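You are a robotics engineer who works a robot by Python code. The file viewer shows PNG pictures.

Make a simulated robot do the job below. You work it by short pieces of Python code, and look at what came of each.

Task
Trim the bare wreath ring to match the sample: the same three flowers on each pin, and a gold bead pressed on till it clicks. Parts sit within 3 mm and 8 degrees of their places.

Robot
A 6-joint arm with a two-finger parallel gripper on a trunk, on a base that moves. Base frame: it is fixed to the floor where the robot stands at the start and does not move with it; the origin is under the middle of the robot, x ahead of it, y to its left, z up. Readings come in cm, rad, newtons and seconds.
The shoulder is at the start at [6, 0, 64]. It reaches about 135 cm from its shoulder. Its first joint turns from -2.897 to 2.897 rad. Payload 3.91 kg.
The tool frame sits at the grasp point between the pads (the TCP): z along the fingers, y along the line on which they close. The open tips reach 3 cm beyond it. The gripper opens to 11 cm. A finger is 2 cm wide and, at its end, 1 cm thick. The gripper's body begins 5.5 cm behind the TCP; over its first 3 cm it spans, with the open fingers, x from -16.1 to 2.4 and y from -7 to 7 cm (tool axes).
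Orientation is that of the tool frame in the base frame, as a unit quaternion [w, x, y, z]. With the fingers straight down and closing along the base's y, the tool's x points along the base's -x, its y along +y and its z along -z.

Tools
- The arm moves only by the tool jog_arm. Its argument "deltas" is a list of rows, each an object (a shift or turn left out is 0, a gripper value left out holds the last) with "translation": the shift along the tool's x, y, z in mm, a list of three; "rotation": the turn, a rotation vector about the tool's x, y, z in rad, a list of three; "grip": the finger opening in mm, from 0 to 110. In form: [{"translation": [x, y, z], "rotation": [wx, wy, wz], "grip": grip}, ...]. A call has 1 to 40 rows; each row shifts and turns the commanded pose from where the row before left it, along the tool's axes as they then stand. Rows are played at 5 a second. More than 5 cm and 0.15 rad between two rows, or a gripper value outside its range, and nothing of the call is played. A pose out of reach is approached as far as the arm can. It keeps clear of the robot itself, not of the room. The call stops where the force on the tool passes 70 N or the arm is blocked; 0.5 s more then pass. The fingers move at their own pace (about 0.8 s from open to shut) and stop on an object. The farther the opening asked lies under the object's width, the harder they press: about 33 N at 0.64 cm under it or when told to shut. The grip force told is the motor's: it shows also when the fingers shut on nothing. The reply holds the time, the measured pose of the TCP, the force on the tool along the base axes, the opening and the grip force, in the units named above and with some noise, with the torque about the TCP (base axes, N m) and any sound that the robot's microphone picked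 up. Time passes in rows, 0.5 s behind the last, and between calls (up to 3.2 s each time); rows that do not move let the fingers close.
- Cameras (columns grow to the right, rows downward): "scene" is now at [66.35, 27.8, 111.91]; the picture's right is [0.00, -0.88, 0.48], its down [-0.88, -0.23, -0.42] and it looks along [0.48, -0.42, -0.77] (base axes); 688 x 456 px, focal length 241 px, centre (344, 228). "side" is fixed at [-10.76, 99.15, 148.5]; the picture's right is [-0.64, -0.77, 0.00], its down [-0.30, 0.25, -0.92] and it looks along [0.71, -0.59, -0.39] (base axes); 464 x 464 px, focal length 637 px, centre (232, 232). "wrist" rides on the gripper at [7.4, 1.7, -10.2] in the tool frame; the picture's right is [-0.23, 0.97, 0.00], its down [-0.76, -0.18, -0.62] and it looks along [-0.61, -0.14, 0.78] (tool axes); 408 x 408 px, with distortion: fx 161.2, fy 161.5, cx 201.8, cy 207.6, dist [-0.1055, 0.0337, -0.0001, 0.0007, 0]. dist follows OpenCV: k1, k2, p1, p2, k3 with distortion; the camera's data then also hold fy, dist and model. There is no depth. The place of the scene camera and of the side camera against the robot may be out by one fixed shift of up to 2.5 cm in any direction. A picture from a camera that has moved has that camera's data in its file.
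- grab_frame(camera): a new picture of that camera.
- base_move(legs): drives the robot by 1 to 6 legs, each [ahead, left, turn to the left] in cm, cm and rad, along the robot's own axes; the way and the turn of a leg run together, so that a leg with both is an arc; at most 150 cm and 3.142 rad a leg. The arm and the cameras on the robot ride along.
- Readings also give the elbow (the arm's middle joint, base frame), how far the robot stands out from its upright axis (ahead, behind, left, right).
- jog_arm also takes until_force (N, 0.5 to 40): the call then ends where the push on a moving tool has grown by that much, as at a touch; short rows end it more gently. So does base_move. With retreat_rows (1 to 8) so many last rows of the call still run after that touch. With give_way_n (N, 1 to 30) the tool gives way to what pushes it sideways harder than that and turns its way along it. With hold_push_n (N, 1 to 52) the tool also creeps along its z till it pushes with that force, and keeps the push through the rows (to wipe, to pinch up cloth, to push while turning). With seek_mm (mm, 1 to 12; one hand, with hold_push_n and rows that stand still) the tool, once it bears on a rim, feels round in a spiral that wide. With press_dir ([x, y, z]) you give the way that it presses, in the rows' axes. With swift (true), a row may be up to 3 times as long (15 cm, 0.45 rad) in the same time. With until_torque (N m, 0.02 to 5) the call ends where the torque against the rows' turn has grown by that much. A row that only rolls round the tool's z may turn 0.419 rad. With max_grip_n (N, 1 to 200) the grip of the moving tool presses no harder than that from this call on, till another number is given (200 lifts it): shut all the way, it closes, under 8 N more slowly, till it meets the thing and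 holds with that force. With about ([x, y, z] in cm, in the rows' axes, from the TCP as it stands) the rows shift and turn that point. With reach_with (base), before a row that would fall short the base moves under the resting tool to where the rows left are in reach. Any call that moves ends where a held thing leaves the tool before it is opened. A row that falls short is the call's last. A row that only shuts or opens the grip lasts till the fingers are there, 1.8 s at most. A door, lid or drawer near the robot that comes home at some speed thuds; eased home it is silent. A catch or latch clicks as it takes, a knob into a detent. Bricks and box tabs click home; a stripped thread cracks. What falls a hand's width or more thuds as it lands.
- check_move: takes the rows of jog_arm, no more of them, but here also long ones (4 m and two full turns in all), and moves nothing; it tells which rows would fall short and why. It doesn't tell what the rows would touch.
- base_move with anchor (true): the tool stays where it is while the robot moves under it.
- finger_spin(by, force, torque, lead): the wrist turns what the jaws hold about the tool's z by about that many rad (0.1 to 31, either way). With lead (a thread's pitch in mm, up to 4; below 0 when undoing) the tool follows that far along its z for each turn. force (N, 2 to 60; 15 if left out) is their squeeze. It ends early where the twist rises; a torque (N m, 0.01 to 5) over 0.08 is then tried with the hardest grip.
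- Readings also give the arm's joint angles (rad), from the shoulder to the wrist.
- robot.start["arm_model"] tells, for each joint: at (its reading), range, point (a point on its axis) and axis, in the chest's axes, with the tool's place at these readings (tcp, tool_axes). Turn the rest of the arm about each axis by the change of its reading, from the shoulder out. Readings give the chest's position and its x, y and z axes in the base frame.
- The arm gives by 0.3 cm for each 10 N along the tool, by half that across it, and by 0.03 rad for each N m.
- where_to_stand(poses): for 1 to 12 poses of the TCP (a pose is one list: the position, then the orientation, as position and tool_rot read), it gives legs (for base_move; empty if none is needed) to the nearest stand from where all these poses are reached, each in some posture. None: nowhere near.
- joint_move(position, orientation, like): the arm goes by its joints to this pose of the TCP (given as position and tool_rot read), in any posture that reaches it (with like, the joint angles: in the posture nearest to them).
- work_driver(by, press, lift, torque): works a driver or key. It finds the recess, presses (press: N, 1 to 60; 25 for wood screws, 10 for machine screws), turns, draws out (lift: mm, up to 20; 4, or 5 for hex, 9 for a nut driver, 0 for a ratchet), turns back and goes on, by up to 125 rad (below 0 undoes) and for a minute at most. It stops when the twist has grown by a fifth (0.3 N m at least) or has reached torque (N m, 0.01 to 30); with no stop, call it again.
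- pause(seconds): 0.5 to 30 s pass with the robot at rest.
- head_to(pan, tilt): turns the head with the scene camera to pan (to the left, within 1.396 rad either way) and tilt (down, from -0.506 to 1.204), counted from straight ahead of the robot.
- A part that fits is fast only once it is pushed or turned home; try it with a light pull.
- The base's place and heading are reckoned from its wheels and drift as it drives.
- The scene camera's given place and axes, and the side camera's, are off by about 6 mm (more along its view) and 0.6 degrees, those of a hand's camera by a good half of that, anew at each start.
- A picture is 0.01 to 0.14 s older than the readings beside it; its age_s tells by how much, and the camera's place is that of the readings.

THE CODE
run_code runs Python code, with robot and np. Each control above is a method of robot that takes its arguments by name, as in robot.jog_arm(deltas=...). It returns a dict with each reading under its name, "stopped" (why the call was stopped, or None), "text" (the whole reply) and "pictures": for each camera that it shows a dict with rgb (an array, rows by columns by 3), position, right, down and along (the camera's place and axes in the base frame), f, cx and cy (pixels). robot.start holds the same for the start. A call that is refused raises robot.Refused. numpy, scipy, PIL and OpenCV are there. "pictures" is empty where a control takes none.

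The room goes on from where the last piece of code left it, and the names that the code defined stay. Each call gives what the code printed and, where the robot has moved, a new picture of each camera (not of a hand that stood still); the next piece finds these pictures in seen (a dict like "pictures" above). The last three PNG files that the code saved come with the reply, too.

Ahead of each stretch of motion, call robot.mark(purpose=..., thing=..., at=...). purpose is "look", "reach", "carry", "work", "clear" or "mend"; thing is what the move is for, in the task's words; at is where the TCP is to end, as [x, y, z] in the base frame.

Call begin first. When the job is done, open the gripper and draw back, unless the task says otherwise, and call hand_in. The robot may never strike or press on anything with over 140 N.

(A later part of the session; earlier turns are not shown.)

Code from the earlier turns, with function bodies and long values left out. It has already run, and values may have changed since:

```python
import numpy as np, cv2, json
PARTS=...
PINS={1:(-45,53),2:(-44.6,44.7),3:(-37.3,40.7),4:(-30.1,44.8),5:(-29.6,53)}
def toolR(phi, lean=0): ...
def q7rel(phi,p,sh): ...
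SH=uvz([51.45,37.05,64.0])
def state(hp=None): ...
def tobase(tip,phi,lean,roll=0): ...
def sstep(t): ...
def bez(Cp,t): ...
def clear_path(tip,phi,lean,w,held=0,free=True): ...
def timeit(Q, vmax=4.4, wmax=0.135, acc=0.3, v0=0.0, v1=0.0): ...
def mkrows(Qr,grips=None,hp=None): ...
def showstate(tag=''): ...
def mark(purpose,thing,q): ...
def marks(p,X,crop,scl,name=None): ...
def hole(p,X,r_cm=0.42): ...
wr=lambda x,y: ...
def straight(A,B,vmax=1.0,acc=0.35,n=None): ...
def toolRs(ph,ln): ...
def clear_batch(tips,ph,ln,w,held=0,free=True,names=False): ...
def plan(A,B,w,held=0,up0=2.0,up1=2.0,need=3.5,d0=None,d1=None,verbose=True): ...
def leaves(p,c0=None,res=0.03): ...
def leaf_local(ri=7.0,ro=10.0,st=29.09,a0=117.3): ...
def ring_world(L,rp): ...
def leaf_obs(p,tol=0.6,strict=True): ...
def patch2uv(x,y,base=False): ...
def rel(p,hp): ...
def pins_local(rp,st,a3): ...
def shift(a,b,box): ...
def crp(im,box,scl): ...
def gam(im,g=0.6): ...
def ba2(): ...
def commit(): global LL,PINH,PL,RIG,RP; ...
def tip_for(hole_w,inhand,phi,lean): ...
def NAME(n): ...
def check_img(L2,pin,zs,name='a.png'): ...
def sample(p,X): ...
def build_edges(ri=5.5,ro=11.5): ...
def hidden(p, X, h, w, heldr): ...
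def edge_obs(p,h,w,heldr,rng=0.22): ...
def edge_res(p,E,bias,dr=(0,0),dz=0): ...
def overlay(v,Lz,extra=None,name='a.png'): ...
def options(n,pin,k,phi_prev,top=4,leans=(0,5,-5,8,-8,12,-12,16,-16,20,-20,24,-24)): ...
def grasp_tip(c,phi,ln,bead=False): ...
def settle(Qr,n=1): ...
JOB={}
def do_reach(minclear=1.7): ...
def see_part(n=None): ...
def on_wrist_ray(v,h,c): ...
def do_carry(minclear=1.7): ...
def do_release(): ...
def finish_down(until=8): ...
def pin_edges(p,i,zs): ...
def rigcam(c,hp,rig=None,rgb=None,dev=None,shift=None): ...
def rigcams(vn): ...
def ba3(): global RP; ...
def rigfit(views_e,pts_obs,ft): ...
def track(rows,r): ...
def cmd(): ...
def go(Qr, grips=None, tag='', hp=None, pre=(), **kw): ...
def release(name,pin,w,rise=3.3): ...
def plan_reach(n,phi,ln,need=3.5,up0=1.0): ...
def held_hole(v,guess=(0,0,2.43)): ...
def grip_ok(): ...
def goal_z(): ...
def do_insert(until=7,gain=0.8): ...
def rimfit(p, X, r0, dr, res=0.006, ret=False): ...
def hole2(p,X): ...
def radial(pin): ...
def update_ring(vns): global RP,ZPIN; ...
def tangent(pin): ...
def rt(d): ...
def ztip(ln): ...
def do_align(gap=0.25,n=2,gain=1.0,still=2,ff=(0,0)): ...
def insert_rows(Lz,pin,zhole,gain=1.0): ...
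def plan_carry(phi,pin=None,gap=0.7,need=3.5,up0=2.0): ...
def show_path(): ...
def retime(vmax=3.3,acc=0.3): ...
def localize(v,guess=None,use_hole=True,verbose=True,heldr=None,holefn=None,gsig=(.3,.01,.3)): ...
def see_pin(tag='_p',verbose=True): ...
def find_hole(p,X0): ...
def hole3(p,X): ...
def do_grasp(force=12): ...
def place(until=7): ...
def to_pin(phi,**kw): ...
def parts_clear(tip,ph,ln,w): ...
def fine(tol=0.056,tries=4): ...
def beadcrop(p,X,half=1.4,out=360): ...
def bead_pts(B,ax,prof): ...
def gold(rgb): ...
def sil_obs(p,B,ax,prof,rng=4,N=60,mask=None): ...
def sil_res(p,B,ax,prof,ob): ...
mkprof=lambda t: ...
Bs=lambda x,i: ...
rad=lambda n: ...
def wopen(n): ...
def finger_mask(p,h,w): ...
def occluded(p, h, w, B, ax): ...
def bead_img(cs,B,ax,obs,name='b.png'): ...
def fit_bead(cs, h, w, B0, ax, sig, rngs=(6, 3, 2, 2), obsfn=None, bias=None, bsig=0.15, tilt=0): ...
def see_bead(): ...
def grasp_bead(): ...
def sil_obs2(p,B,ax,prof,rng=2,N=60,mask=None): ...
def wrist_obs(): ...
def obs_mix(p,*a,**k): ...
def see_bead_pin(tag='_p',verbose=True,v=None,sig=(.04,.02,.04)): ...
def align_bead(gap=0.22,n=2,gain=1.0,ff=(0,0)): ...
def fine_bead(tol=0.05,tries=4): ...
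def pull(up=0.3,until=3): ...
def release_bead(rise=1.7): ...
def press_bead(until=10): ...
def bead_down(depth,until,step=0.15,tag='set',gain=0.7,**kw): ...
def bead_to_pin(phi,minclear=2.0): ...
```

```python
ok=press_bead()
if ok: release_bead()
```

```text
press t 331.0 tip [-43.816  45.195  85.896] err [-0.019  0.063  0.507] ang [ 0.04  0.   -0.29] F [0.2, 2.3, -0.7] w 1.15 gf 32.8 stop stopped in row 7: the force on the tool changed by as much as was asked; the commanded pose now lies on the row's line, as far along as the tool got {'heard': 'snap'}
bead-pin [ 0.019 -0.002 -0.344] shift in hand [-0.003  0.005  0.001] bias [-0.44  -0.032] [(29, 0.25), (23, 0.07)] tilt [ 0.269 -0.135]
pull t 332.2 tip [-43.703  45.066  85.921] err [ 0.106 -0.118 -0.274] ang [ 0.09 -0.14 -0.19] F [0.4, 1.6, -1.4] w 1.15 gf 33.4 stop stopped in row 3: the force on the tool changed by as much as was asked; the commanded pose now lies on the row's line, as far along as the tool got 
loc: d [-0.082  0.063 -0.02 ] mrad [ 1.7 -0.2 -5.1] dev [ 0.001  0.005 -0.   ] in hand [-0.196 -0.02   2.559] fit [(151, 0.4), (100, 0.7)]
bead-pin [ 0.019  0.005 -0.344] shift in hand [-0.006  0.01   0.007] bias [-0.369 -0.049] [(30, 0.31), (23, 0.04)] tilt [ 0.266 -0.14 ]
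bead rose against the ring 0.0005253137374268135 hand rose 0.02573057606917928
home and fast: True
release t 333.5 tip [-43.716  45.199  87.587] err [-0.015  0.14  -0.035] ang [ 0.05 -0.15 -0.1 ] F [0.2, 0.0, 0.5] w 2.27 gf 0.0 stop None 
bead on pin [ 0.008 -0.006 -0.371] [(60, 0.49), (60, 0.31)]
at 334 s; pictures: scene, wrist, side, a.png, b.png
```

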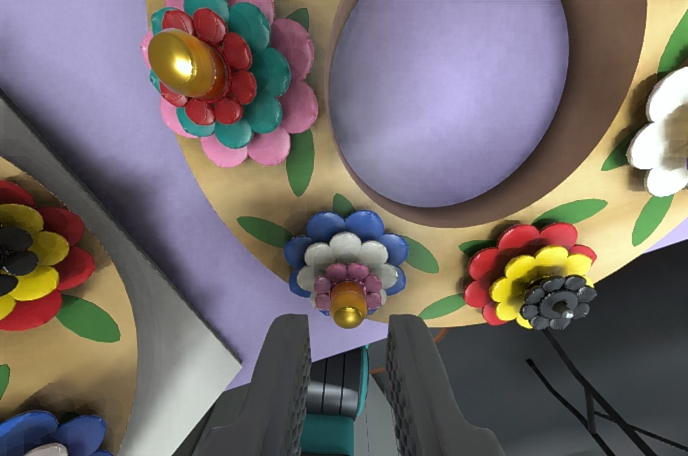

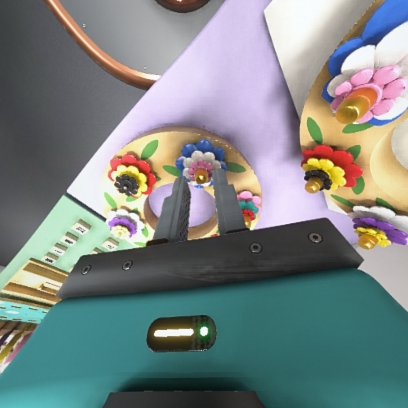

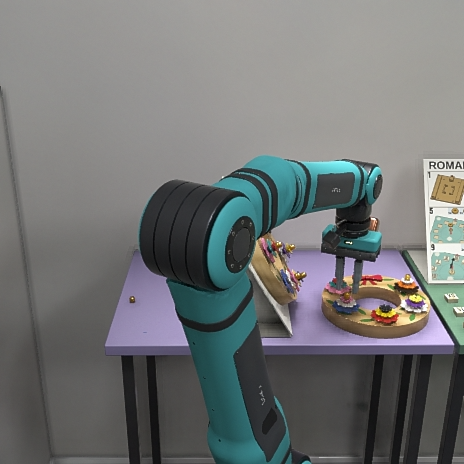

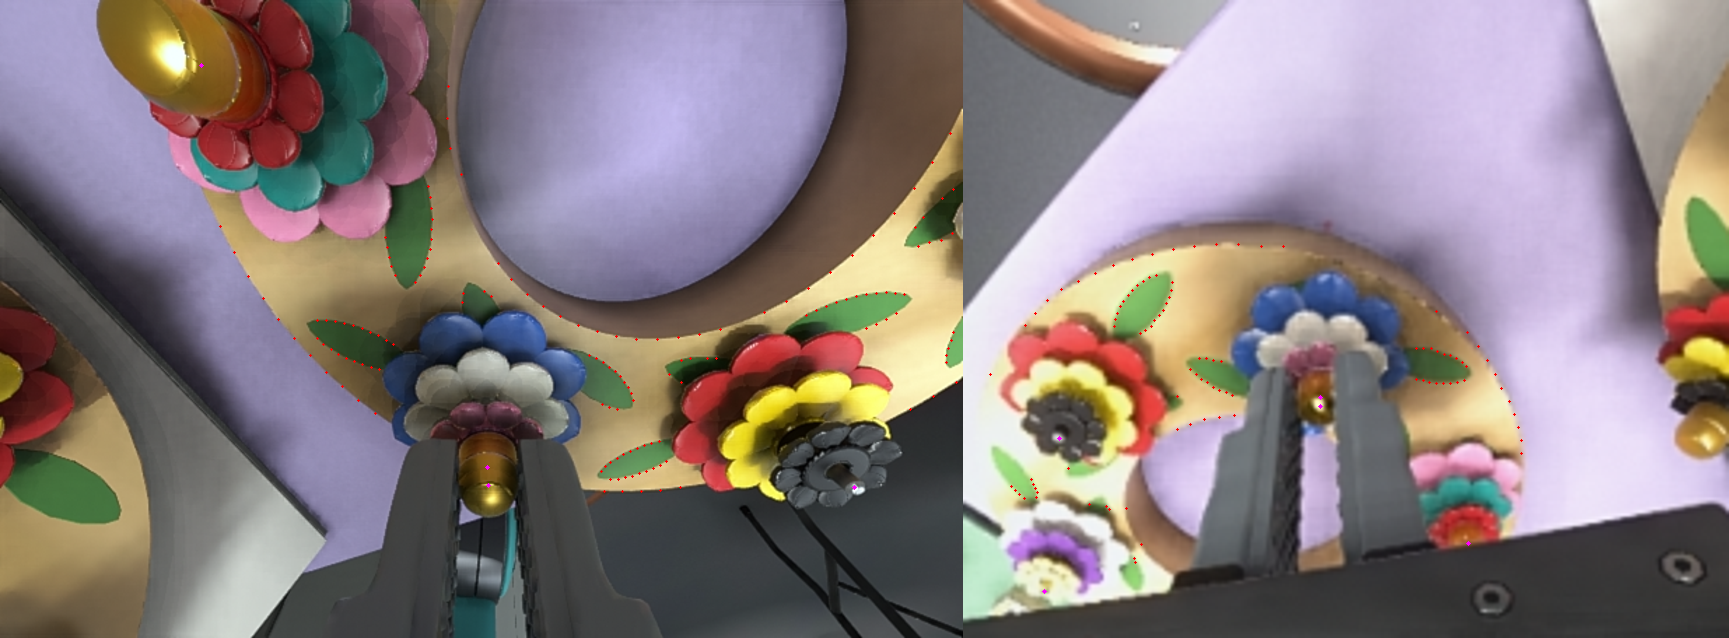

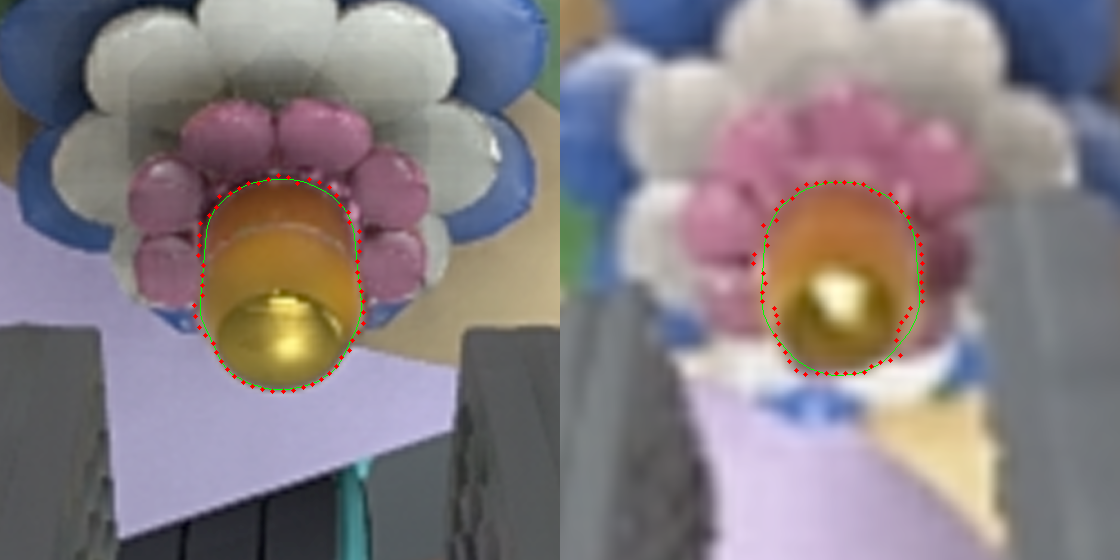

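```python
update_ring(['bead1_r']);update_ring(['bead1_r'])
plan_reach('bead2',0,0);do_reach(2.6);see_bead()
```

```text
ring moved [ 0.04  -0.012] 0.0026756896743211776
ring moved [ 0.008 -0.002] 0.001093241113818208
plan: L 72 ends 4.2 5.7 min 3.4 fing-board at 39 mid 3.4 all 3.4 fing-board top 109.4
23 rows; every row is in reach
reach t 338.3 tip [-90.114  53.754  81.97 ] err [-0.185  0.112 -0.07 ] ang [ 0.23 -0.   -0.03] F [-0.2, 0.6, -0.1] w 2.27 gf 0.2 stop None {'mean force': [0.15, 0.48, -0.21]}
bead [-0.015 -0.008 -0.135] bias [-0.106 -0.286] [(60, 0.1), (60, 0.12)]
at 338 s; pictures: scene, wrist, side, b.png
```

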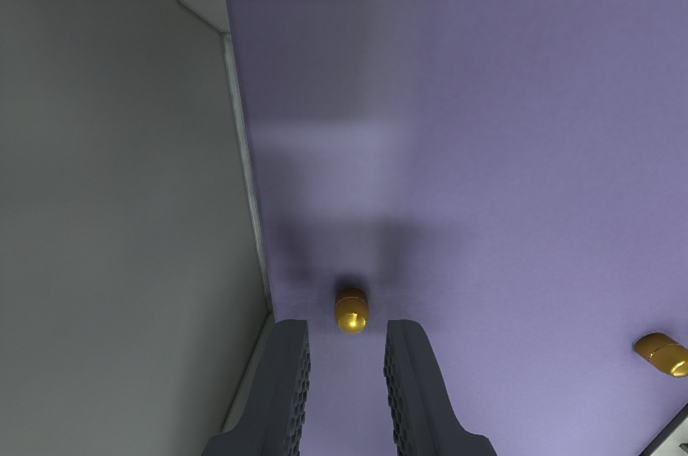

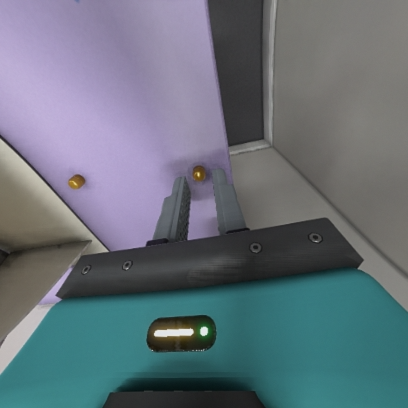

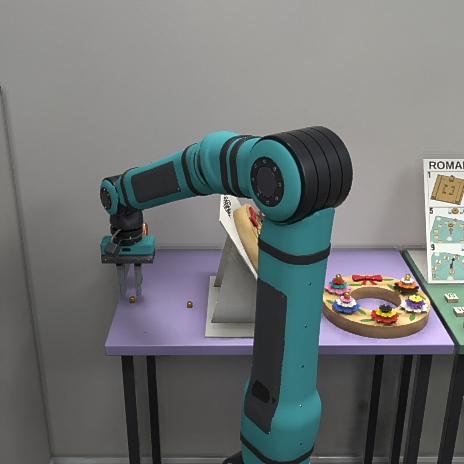

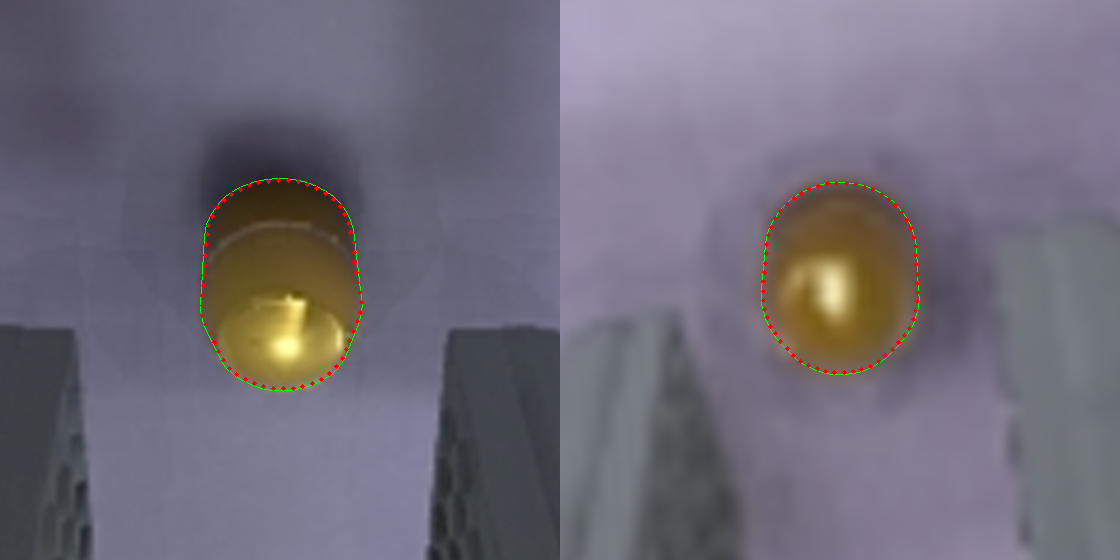

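```python
print(parts_clear(np.array([*PINS[3],85.9]),np.radians(15),0,2.3));bead_to_pin(15)
```

```text
{}
grasp t 340.0 tip [-89.807  53.571  80.184] err [ 0.137 -0.064 -0.066] ang [-0.29 -0.1   0.04] F [-0.3, 0.4, 0.3] w 1.18 gf 32.6 stop None {'mean force': [0.06, 0.22, -0.01]}
in hand [-0.048 -0.019  2.542] expected [-0.   -0.02  2.55] bottom z 79.82295012202353 bias [-0.066 -0.114] [(32, 0.17), (25, 0.12)] w 1.18
plan: L 79 ends 3.1 4.8 min 3.1 fing-table at 0 mid 3.4 all 3.4 fing-board top 109.7
25 rows; every row is in reach
carry t 345.1 tip [-36.609  41.215  87.041] err [-0.068 -0.111  0.121] ang [-0.02  0.05 -0.1 ] F [0.5, -0.8, 0.8] w 1.18 gf 32.9 stop None {'mean force': [-0.26, -0.04, -0.64]}
loc: d [-0.     0.196 -0.024] mrad [ 0.6  1.6 -1.8] dev [-0.007  0.004 -0.006] in hand [-0.048 -0.02   2.542] fit [(180, 0.42), (160, 0.49)]
bead-pin [-0.175  0.118  0.789] shift in hand [-0.007  0.001  0.008] bias [-0.562 -0.064] [(31, 0.5), (25, 0.07)] tilt [0.064 0.274]
align t 346.0 tip [-36.213  41.228  86.473] err [ 0.224 -0.071  0.026] ang [ 0.1  -0.19 -0.08] F [-0.1, -0.7, -0.1] w 1.18 gf 33.2 stop None {'mean force': [0.04, -0.01, -0.26]}
bead-pin [0.116 0.031 0.147] shift in hand [-0.003  0.005  0.001] bias [-0.607 -0.066] [(30, 0.36), (25, 0.06)] tilt [0.084 0.257]
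align t 346.7 tip [-36.405  41.082  86.382] err [-0.01  -0.219 -0.009] ang [ 0.06 -0.09 -0.16] F [-0.2, -0.2, 0.5] w 1.18 gf 33.0 stop None {'mean force': [0.23, 0.02, 0.24]}
bead-pin [ 0.014 -0.128  0.188] shift in hand [-0.003  0.003  0.002] bias [-0.581 -0.063] [(31, 0.42), (25, 0.06)] tilt [0.094 0.269]
align t 347.4 tip [-36.467  41.165  86.282] err [-0.039 -0.088 -0.128] ang [ 0.01 -0.17 -0.12] F [0.1, 0.7, -0.5] w 1.18 gf 32.7 stop None {'mean force': [0.36, -0.22, -0.16]}
bead-pin [-0.024 -0.054  0.113] shift in hand [-0.008  0.006  0.009] bias [-0.617 -0.074] [(30, 0.35), (25, 0.06)] tilt [0.097 0.29 ]
True
at 347 s; pictures: scene, wrist, side, g.png, b.png, a.png
```

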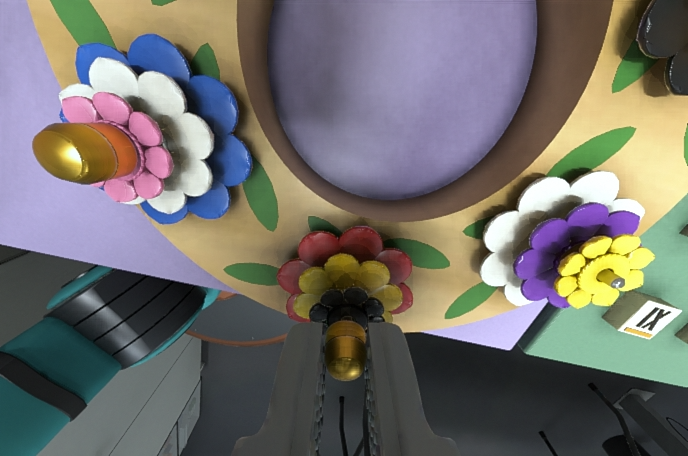

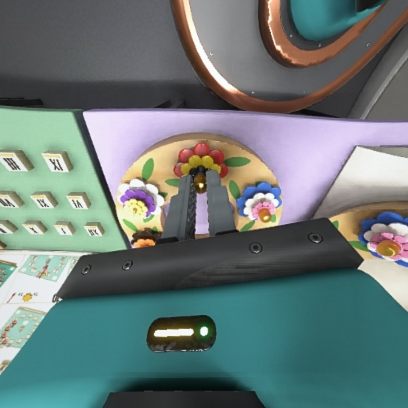

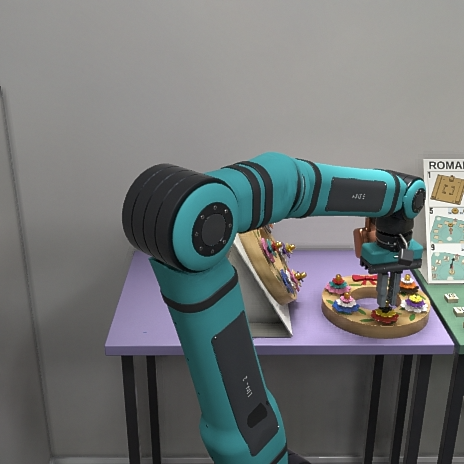

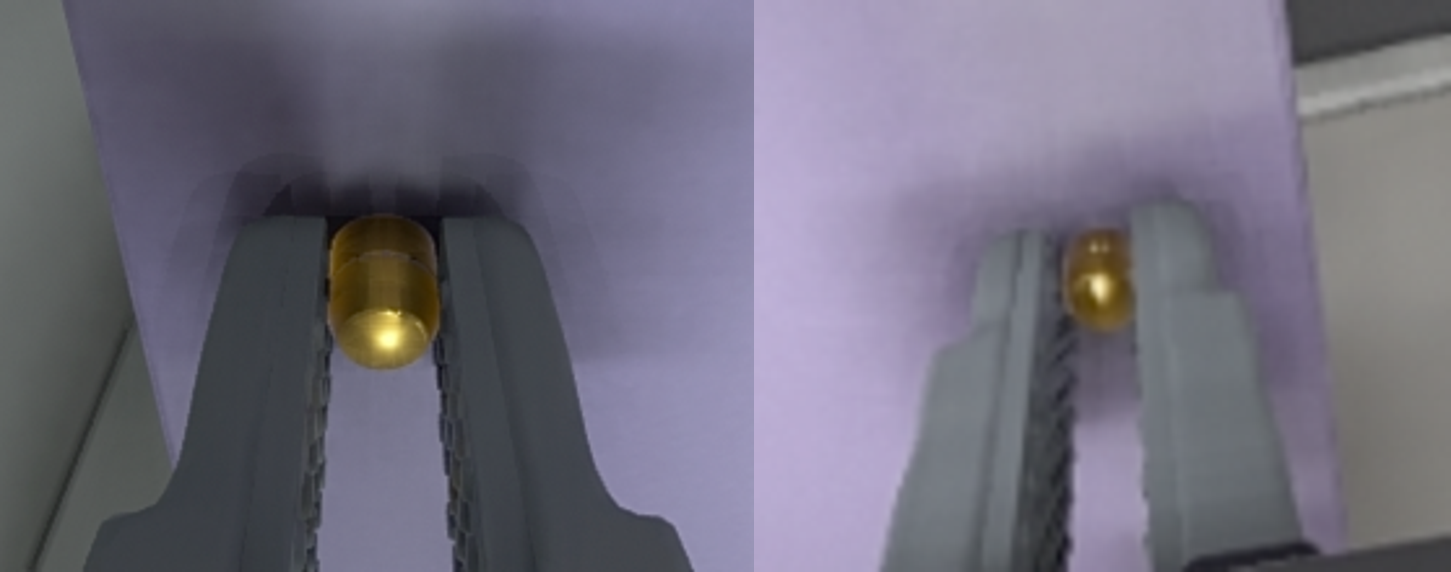

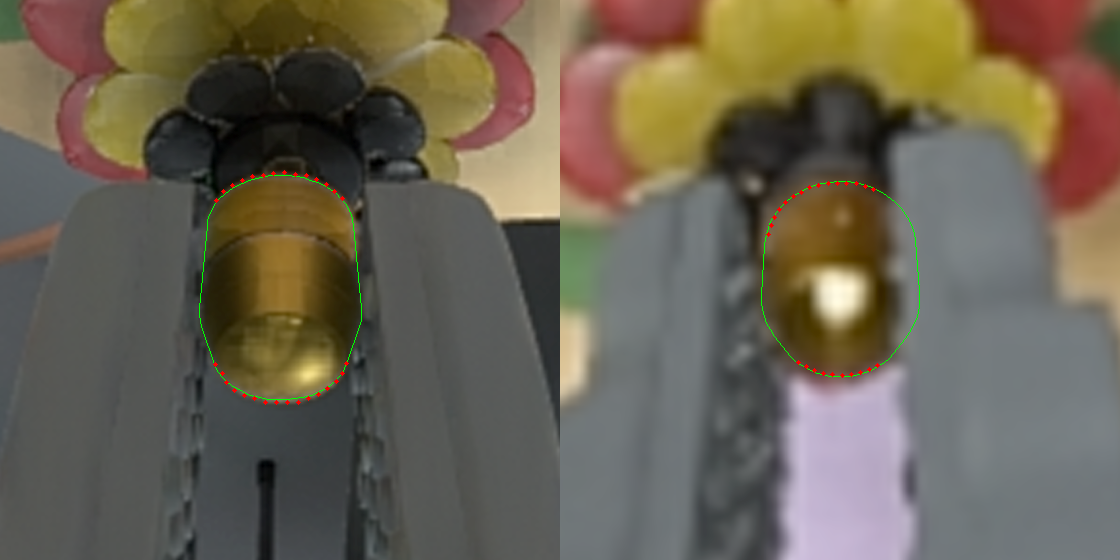

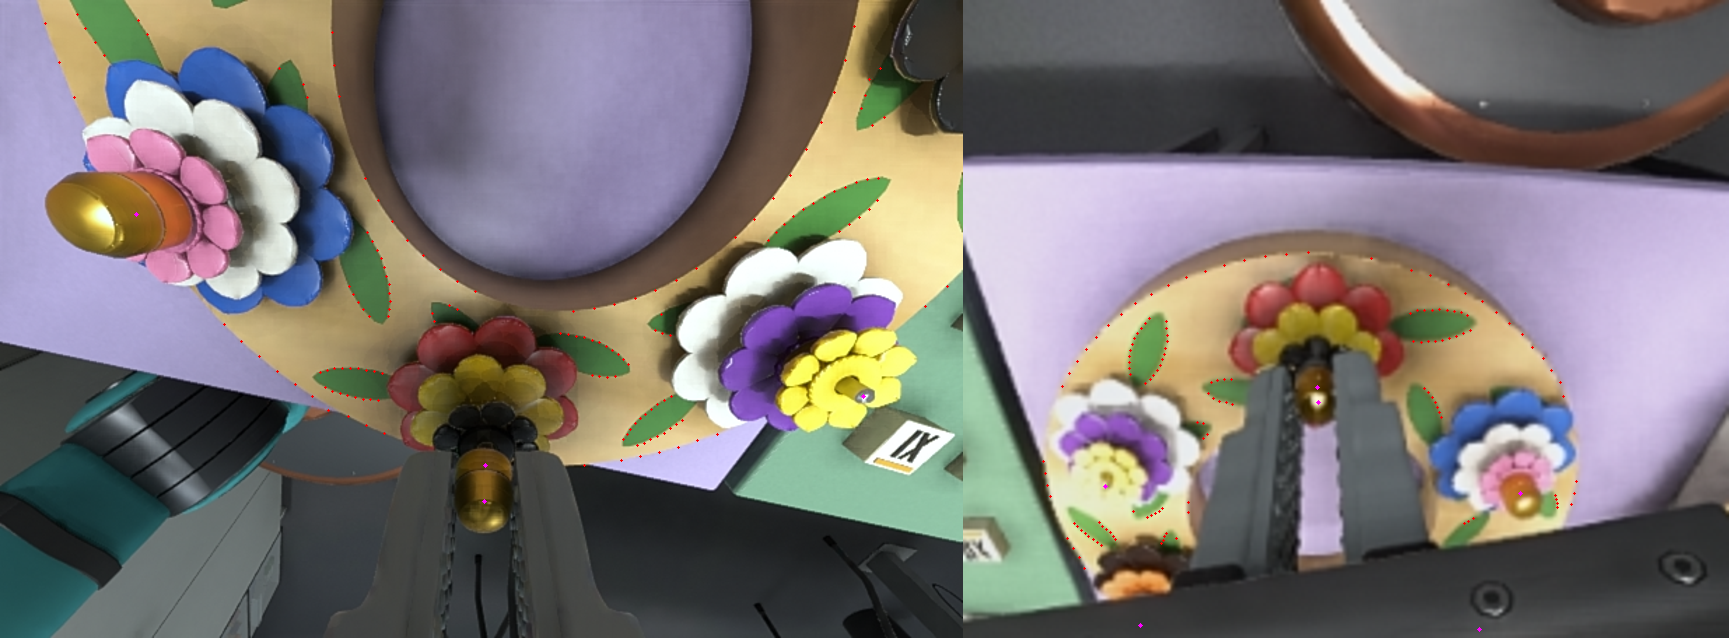

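```python
ok=press_bead()
if ok: release_bead()
```

```text
press t 349.3 tip [-36.472  41.217  85.804] err [-0.037 -0.054  0.43 ] ang [-0.04 -0.03 -0.03] F [-2.2, -0.1, 0.2] w 1.18 gf 33.2 stop stopped in row 7: the force on the tool changed by as much as was asked; the commanded pose now lies on the row's line, as far along as the tool got {'heard': 'snap'}
bead-pin [ 0.001  0.001 -0.339] shift in hand [-0.008  0.007  0.01 ] bias [-0.6   -0.076] [(30, 0.34), (25, 0.06)] tilt [0.037 0.337]
pull t 350.4 tip [-36.452  41.174  85.855] err [ 0.022 -0.048 -0.249] ang [-0.02  0.06 -0.19] F [1.0, 1.3, -2.2] w 1.18 gf 32.8 stop stopped in row 3: the force on the tool changed by as much as was asked; the commanded pose now lies on the row's line, as far along as the tool got 
loc: d [0.026 0.115 0.03 ] mrad [0.4 0.2 3.3] dev [-0.001  0.006 -0.002] in hand [-0.048 -0.02   2.542] fit [(156, 0.51), (127, 0.47)]
bead-pin [ 0.004 -0.001 -0.34 ] shift in hand [-0.005  0.002  0.006] bias [-0.532 -0.064] [(30, 0.31), (25, 0.07)] tilt [0.178 0.252]
bead rose against the ring -0.0007016992882427076 hand rose 0.0511581772579035
home and fast: True
release t 351.7 tip [-36.433  41.186  87.769] err [0.013 0.007 0.214] ang [-0.05 -0.04 -0.09] F [-0.3, -0.6, -0.6] w 2.29 gf 0.0 stop None 
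bead on pin [ 0.004  0.02  -0.319] [(59, 0.55), (60, 0.32)]
at 352 s; pictures: scene, wrist, side, a.png, b.png
```

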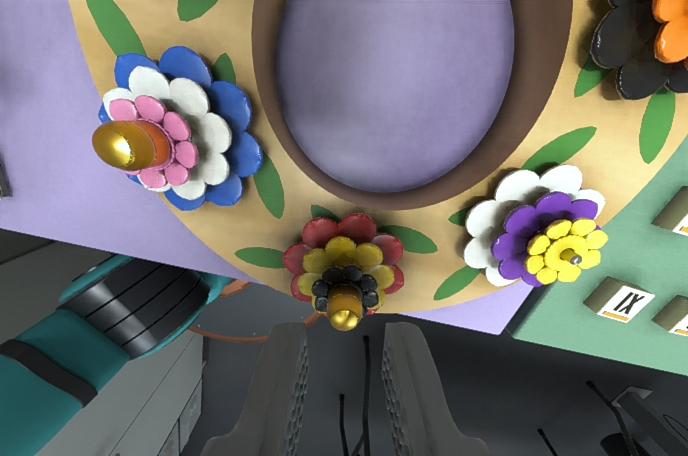

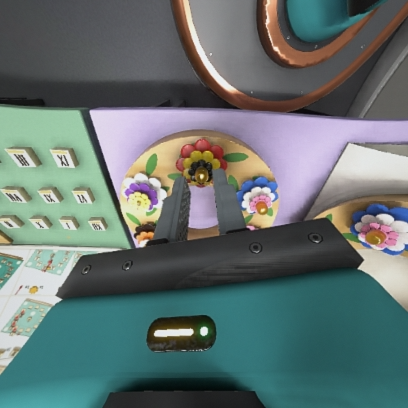

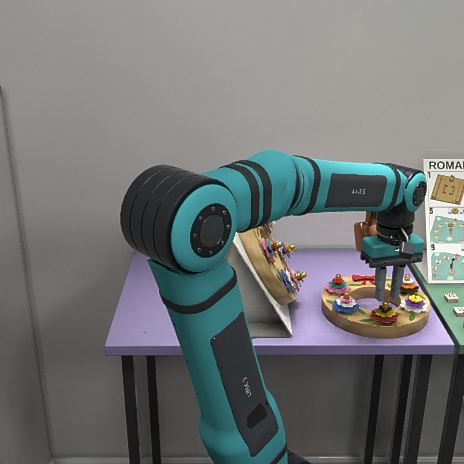

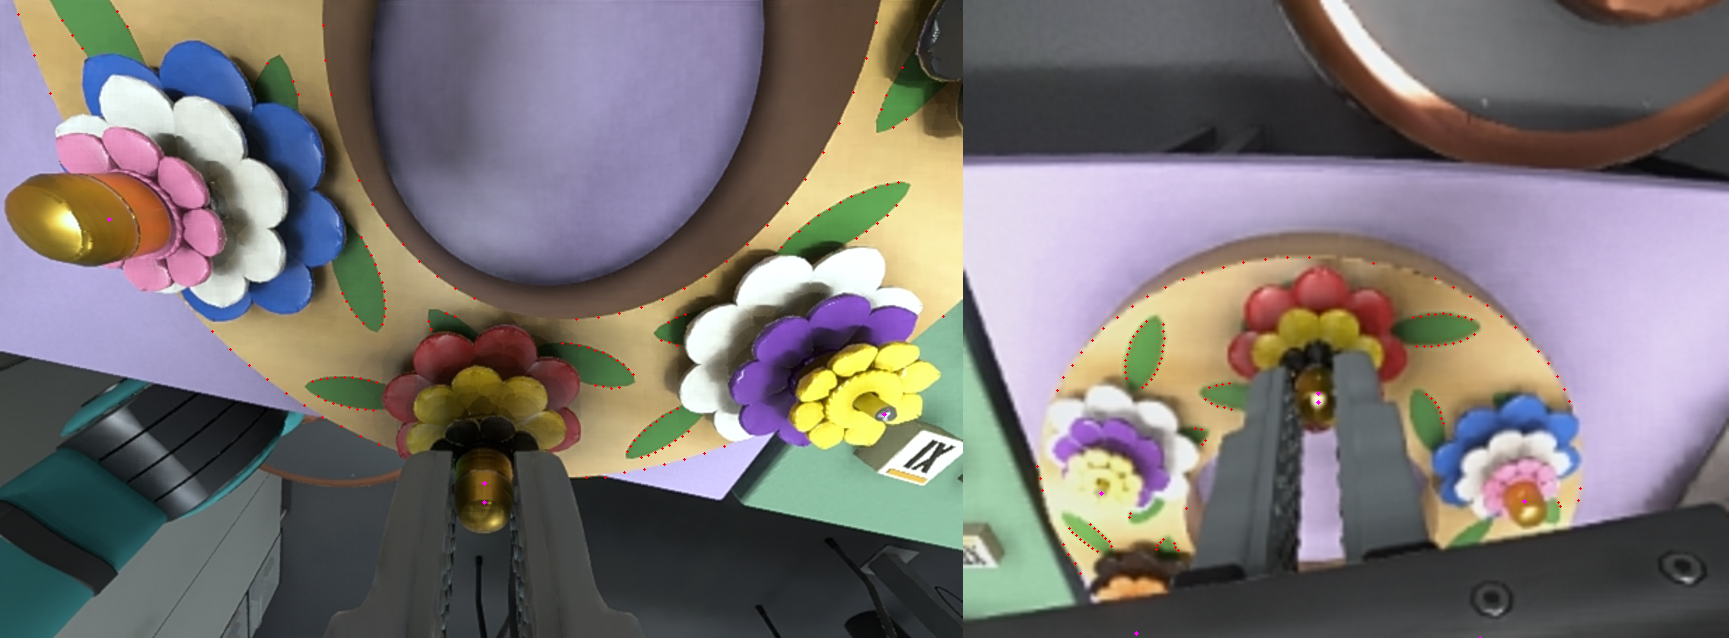

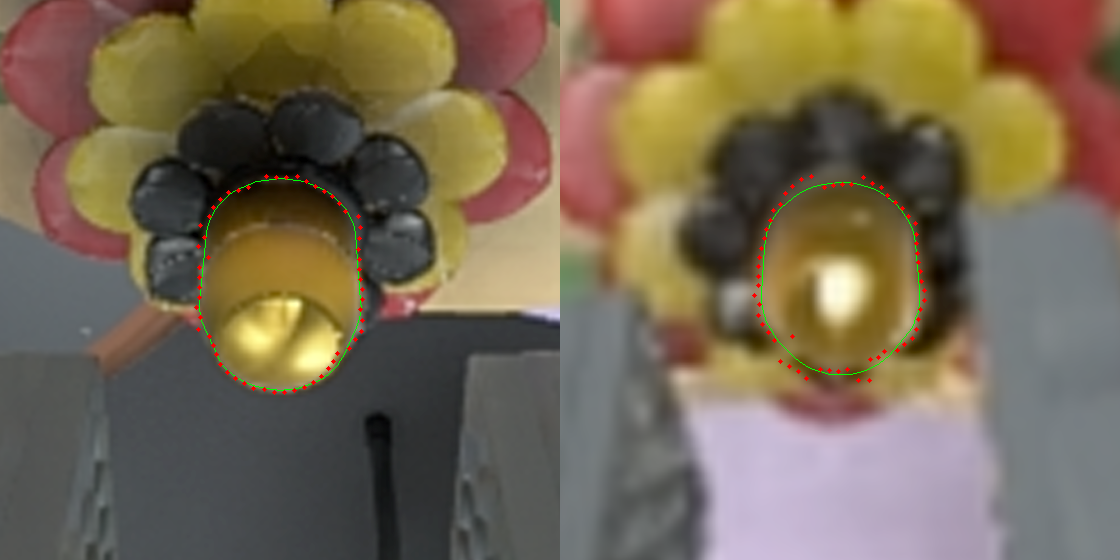

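```python
update_ring(['bead2_r'])
for ph in (60,75,90,105):
    for ln in (12,15,18,21):
        g=grasp_tip(PARTS['bead3'],np.radians(ph),np.radians(ln),True);print(ph,ln,parts_clear(g,np.radians(ph),np.radians(ln),2.3),round(q7rel(np.radians(ph),g,SH),2))
for ph in (30,45,60,75): print('place',ph,parts_clear(np.array([*PINS[4],86.0]),np.radians(ph),np.radians(17),2.3))
```

```text
ring moved [-0.052 -0.027] -0.002031952706016869
60 12 {'fore-board': 1.4, 'wcam-wedge': 3.1, 'fing-wedge': 2.9} 0.63
60 15 {'fore-board': 1.9, 'fing-wedge': 2.9} 0.63
60 18 {'fore-board': 2.4, 'fing-wedge': 2.9} 0.63
60 21 {'fore-board': 2.8, 'fing-wedge': 3.0} 0.63
75 12 {'fore-board': 1.5, 'wcam-wedge': 2.2, 'fing-wedge': 3.3} 0.9
75 15 {'fore-board': 2.0, 'wcam-wedge': 3.1, 'fing-wedge': 3.3} 0.9
75 18 {'fore-board': 2.5, 'fing-wedge': 3.3} 0.89
75 21 {'fore-board': 2.9, 'fing-wedge': 3.4} 0.89
90 12 {'fore-board': 1.4, 'wcam-wedge': 1.6} 1.16
90 15 {'fore-board': 1.9, 'wcam-wedge': 2.4} 1.16
90 18 {'fore-board': 2.4, 'wcam-wedge': 3.3} 1.16
90 21 {'fore-board': 2.9} 1.16
105 12 {'fore-board': 1.2, 'wcam-wedge': 1.3, 'fing-wedge': 3.2} 1.42
105 15 {'fore-board': 1.7, 'wcam-wedge': 2.1, 'fing-wedge': 3.3} 1.42
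105 18 {'fore-board': 2.2, 'wcam-wedge': 3.0, 'fing-wedge': 3.3} 1.42
105 21 {'fore-board': 2.7, 'fing-wedge': 3.4} 1.42
place 30 {'head-ring': 3.2}
place 45 {}
place 60 {}
place 75 {}
at 352 s; pictures: none, as the robot has not moved
```

```python
_gt=grasp_tip
def grasp_tip(c,phi,ln,bead=False):
    g=_gt(c,phi,ln,bead)
    if bead and abs(ln)>0.1: g=g+toolR(phi,0)[:,0]*0.28*np.sign(ln)   # the bead goes toward the pads' lower corner
    return g
plan_reach('bead3',66,16);show_path();retime(3.9);do_reach(2.2);see_bead()
```

```text
plan: L 76 ends 4.3 3.6 min 3.3 wcam-board at 71 mid 3.5 all 2.8 fore-board top 110.0
24 rows; every row is in reach
[-36.4  41.2  88.5] [15.  0.] 9.2 head-ring
[-36.9  41.2  90.5] [15.  0.] 11.2 head-ring
[-38.3  41.4  93.6] [16.  0.] 12.8 head-sflow
[-40.7  41.6  97.1] [17.  1.] 12.2 fing-sflow
[-43.6  42.  100.2] [20.  3.] 11.1 head-sflow
[-46.9  42.4 102.9] [23.  5.] 9.6 fing-sflow
[-50.4  42.9 105.3] [26.  6.] 8.0 fing-sflow
[-54.2  43.4 107.2] [30.  8.] 7.7 fing-sflow
[-58.1  44.  108.7] [34. 10.] 7.6 fing-sring
[-62.2  44.7 109.7] [38. 12.] 6.5 fing-board
[-66.4  45.4 110. ] [42. 14.] 4.2 fing-board
[-70.5  46.2 109.6] [46. 15.] 3.6 fing-board
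[-74.4  47.1 108.1] [51. 16.] 3.5 fing-board
[-77.6  48.1 105.5] [54. 16.] 5.1 fing-board
[-79.7  49.  101.8] [58. 16.] 7.7 fing-board
[-80.4  49.7  97.6] [61. 16.] 7.2 body-board
[-80.1  50.3  93.4] [63. 16.] 5.6 wcam-board
[-79.1  50.7  89.4] [65. 16.] 3.6 wcam-board
[-77.9  51.   86.4] [66. 16.] 3.4 wcam-board
[-76.9  51.1  84.2] [66. 16.] 3.6 wcam-board
[-76.6  51.1  82.8] [66. 16.] 3.1 fore-board
[-76.6  51.1  82.2] [66. 16.] 2.8 fore-board
[-76.6  51.1  82.2] [66. 16.] 2.8 fore-board
[-76.6  51.1  82.2] [66. 16.] 2.8 fore-board
26 rows
reach t 356.9 tip [-76.708  51.273  82.02 ] err [-0.063  0.15  -0.136] ang [-0.17  0.04  0.11] F [0.1, 0.3, 0.0] w 2.29 gf 0.1 stop None {'mean force': [0.07, -0.29, -0.21]}
bead [-0.097  0.075 -0.032] bias [-0.087 -0.221] [(60, 0.09), (60, 0.08)]
at 357 s; pictures: scene, wrist, side, b.png
```

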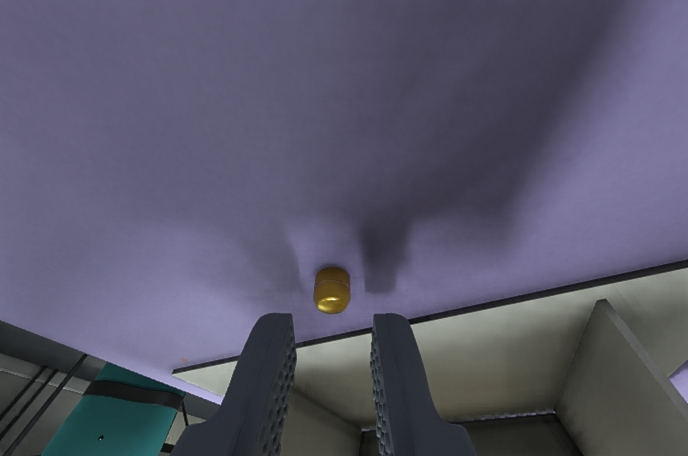

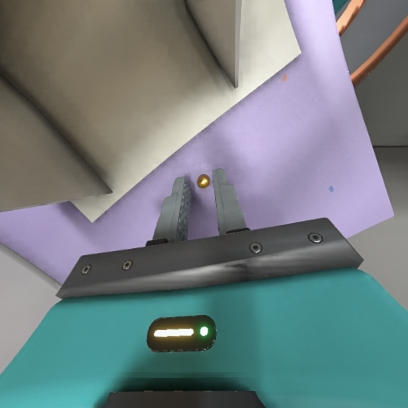

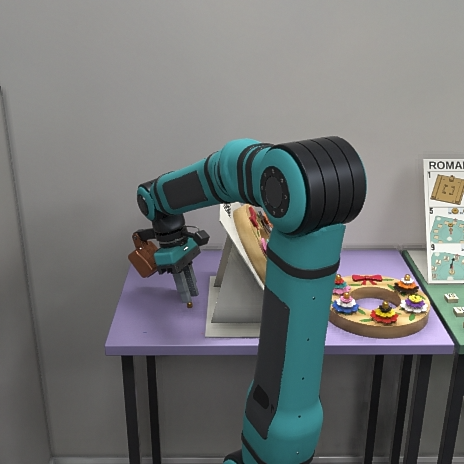

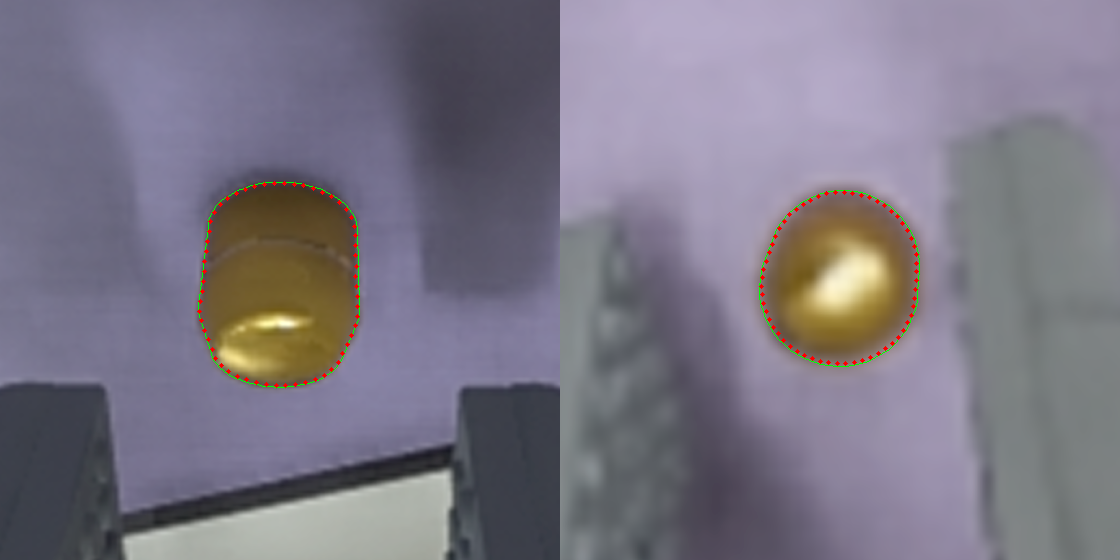

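```python
grasp_bead();wrist_obs();print(JOB['inhand']);plan_carry(55);show_path()
```

```text
grasp t 358.6 tip [-76.556  51.216  80.487] err [0.186 0.019 0.113] ang [ 0.38 -0.02 -0.01] F [0.1, -0.4, 0.8] w 1.19 gf 32.9 stop None {'mean force': [0.01, 0.07, 0.04]}
in hand [-0.241 -0.025  2.615] expected [-0.206 -0.02   2.594] bottom z 79.97054988256272 bias [-0.058 -0.063] [(32, 0.28), (26, 0.05)] w 1.19
[-0.241 -0.025  2.615]
plan: L 82 ends 2.9 5.0 min 2.9 fore-board at 0 mid 3.4 all 2.0 fore-board top 110.5
26 rows; every row is in reach
[-76.6  51.2  81.3] [66. 16.] 2.4 fore-board
[-76.9  51.1  83.3] [66. 16.] 3.5 fore-board
[-77.9  51.   86.4] [66. 16.] 3.5 wcam-board
[-79.1  50.8  90.4] [66. 16.] 3.6 wcam-board
[-79.7  50.5  94.6] [65. 16.] 5.9 wcam-board
[-79.5  50.2  98.9] [65. 16.] 7.0 body-board
[-78.4  49.7 102.9] [64. 16.] 6.5 fing-board
[-76.   49.2 106.4] [64. 16.] 3.9 fing-board
[-72.5  48.7 108.8] [63. 16.] 3.4 fing-board
[-68.5  48.2 110.1] [62. 16.] 4.1 fing-board
[-64.3  47.8 110.5] [61. 16.] 5.8 fing-board
[-60.1  47.4 110.2] [60. 16.] 7.6 fing-sring
[-55.9  47.1 109.4] [59. 16.] 8.3 head-board
[-51.9  46.7 108.2] [58. 16.] 9.0 head-sring
[-47.9  46.4 106.6] [58. 16.] 9.4 head-sring
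[-44.2  46.2 104.7] [57. 16.] 10.3 head-sflow
[-40.5  45.9 102.5] [56. 16.] 10.6 head-sflow
[-37.1  45.7 100. ] [56. 16.] 11.9 head-sflow
[-34.   45.5  97.1] [55. 16.] 13.2 head-sflow
[-31.3  45.3  94.1] [55. 16.] 12.2 head-ring
[-29.7  45.2  91.3] [55. 16.] 9.9 head-ring
[-29.1  45.2  89.1] [55. 16.] 8.1 head-ring
[-29.1  45.2  87.7] [55. 16.] 6.9 head-ring
[-29.1  45.2  87.1] [55. 16.] 6.4 head-ring
[-29.1  45.2  87.1] [55. 16.] 6.4 head-ring
[-29.1  45.2  87.1] [55. 16.] 6.4 head-ring
at 359 s; pictures: scene, wrist, side, g.png, b.png
```

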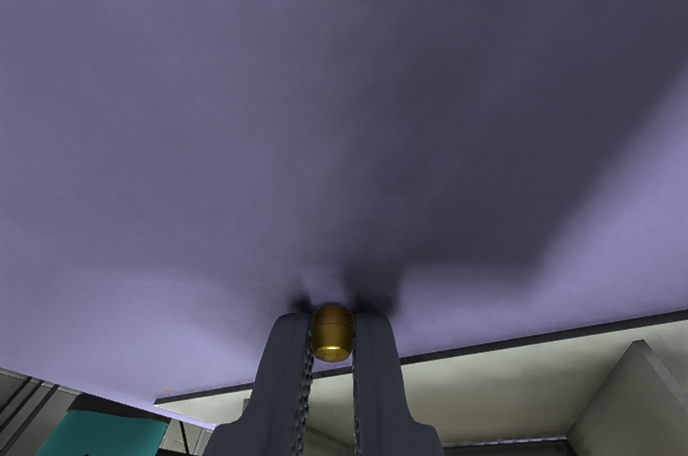

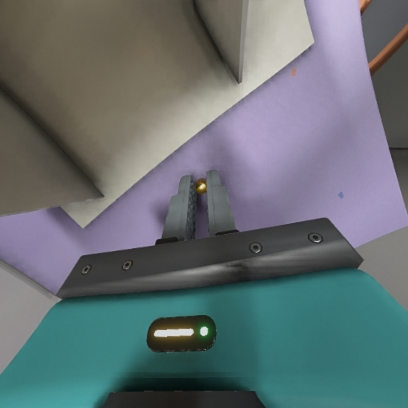

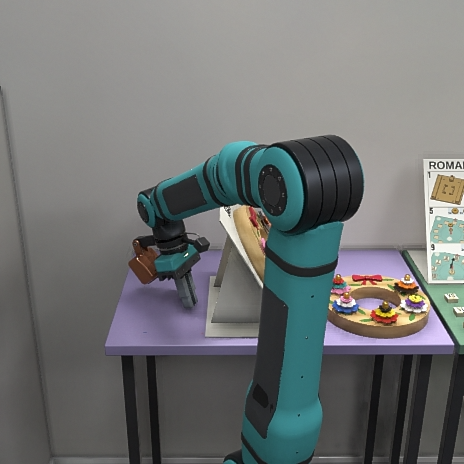

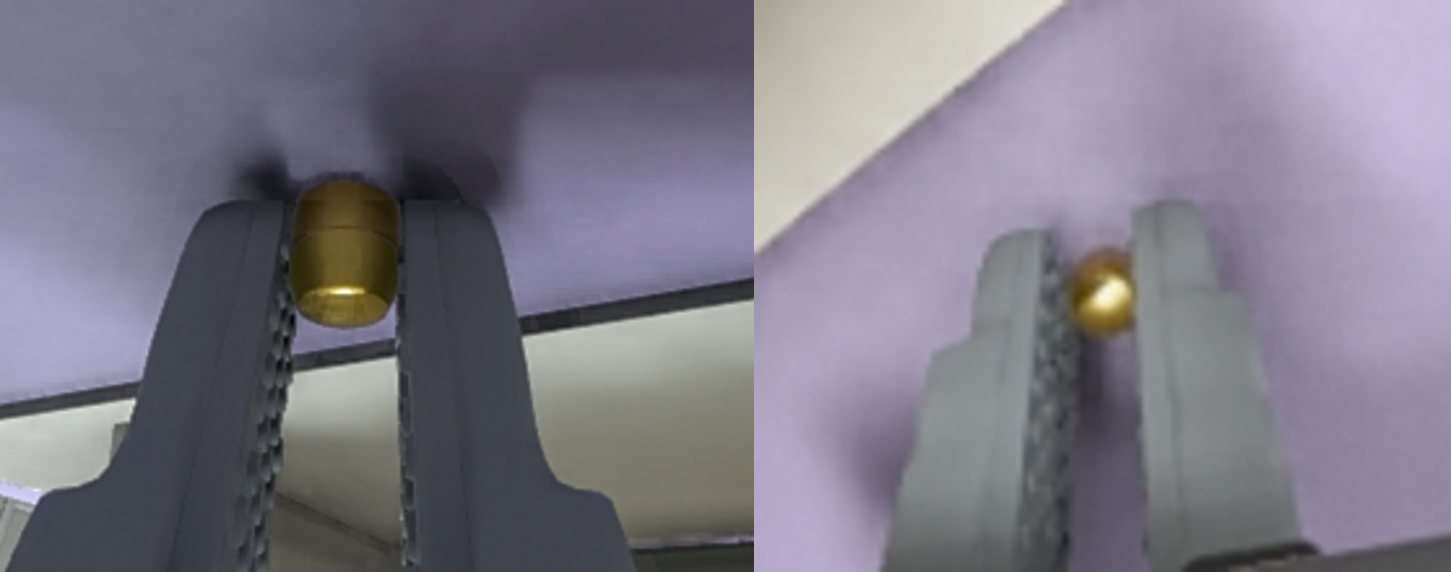

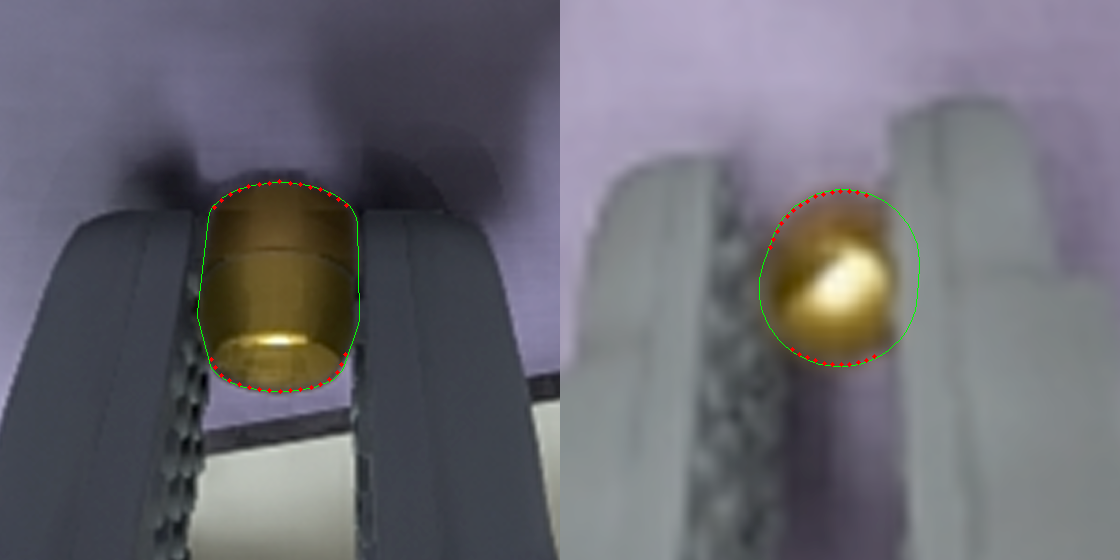

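```python
grip_ok();retime(3.9);do_carry();see_bead_pin();align_bead(gap=0.22,gain=0.85,ff=(0.01,0.01));print(fine_bead(0.065,3))
```

```text
28 rows
carry t 364.3 tip [-29.013  45.017  86.926] err [ 0.109 -0.138 -0.149] ang [-0.09  0.07  0.05] F [-0.9, 0.4, 0.0] w 1.19 gf 33.5 stop None {'mean force': [-0.42, -0.39, -0.22]}
loc: d [-0.062  0.197  0.055] mrad [-3.   1.   2.9] dev [0.    0.014 0.005] in hand [-0.241 -0.02   2.615] fit [(117, 0.37), (106, 0.36)]
bead-pin [-0.049  0.101  0.604] shift in hand [-0.001  0.     0.002] bias [-0.293  0.041] [(31, 0.54), (26, 0.05)] tilt [-0.249 -0.092]
align t 365.4 tip [-29.185  45.053  86.58 ] err [-0.176 -0.081 -0.018] ang [-0.12 -0.17  0.04] F [0.3, 0.1, -0.8] w 1.19 gf 32.7 stop None {'mean force': [0.02, 0.09, 0.07]}
bead-pin [-0.143  0.012  0.173] shift in hand [-0.008 -0.006  0.018] bias [0.009 0.045] [(30, 0.91), (26, 0.03)] tilt [-0.245 -0.09 ]
align t 366.4 tip [-28.944  45.007  86.616] err [ 0.095 -0.107  0.047] ang [ 0.06 -0.07  0.12] F [0.6, 0.3, 0.4] w 1.19 gf 33.4 stop None {'mean force': [-0.13, 0.44, 0.11]}
bead-pin [ 0.016 -0.017  0.211] shift in hand [-0.001  0.003  0.002] bias [-0.309  0.035] [(30, 0.54), (26, 0.06)] tilt [-0.251 -0.121]
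True
at 366 s; pictures: scene, wrist, side, b.png, a.png
```

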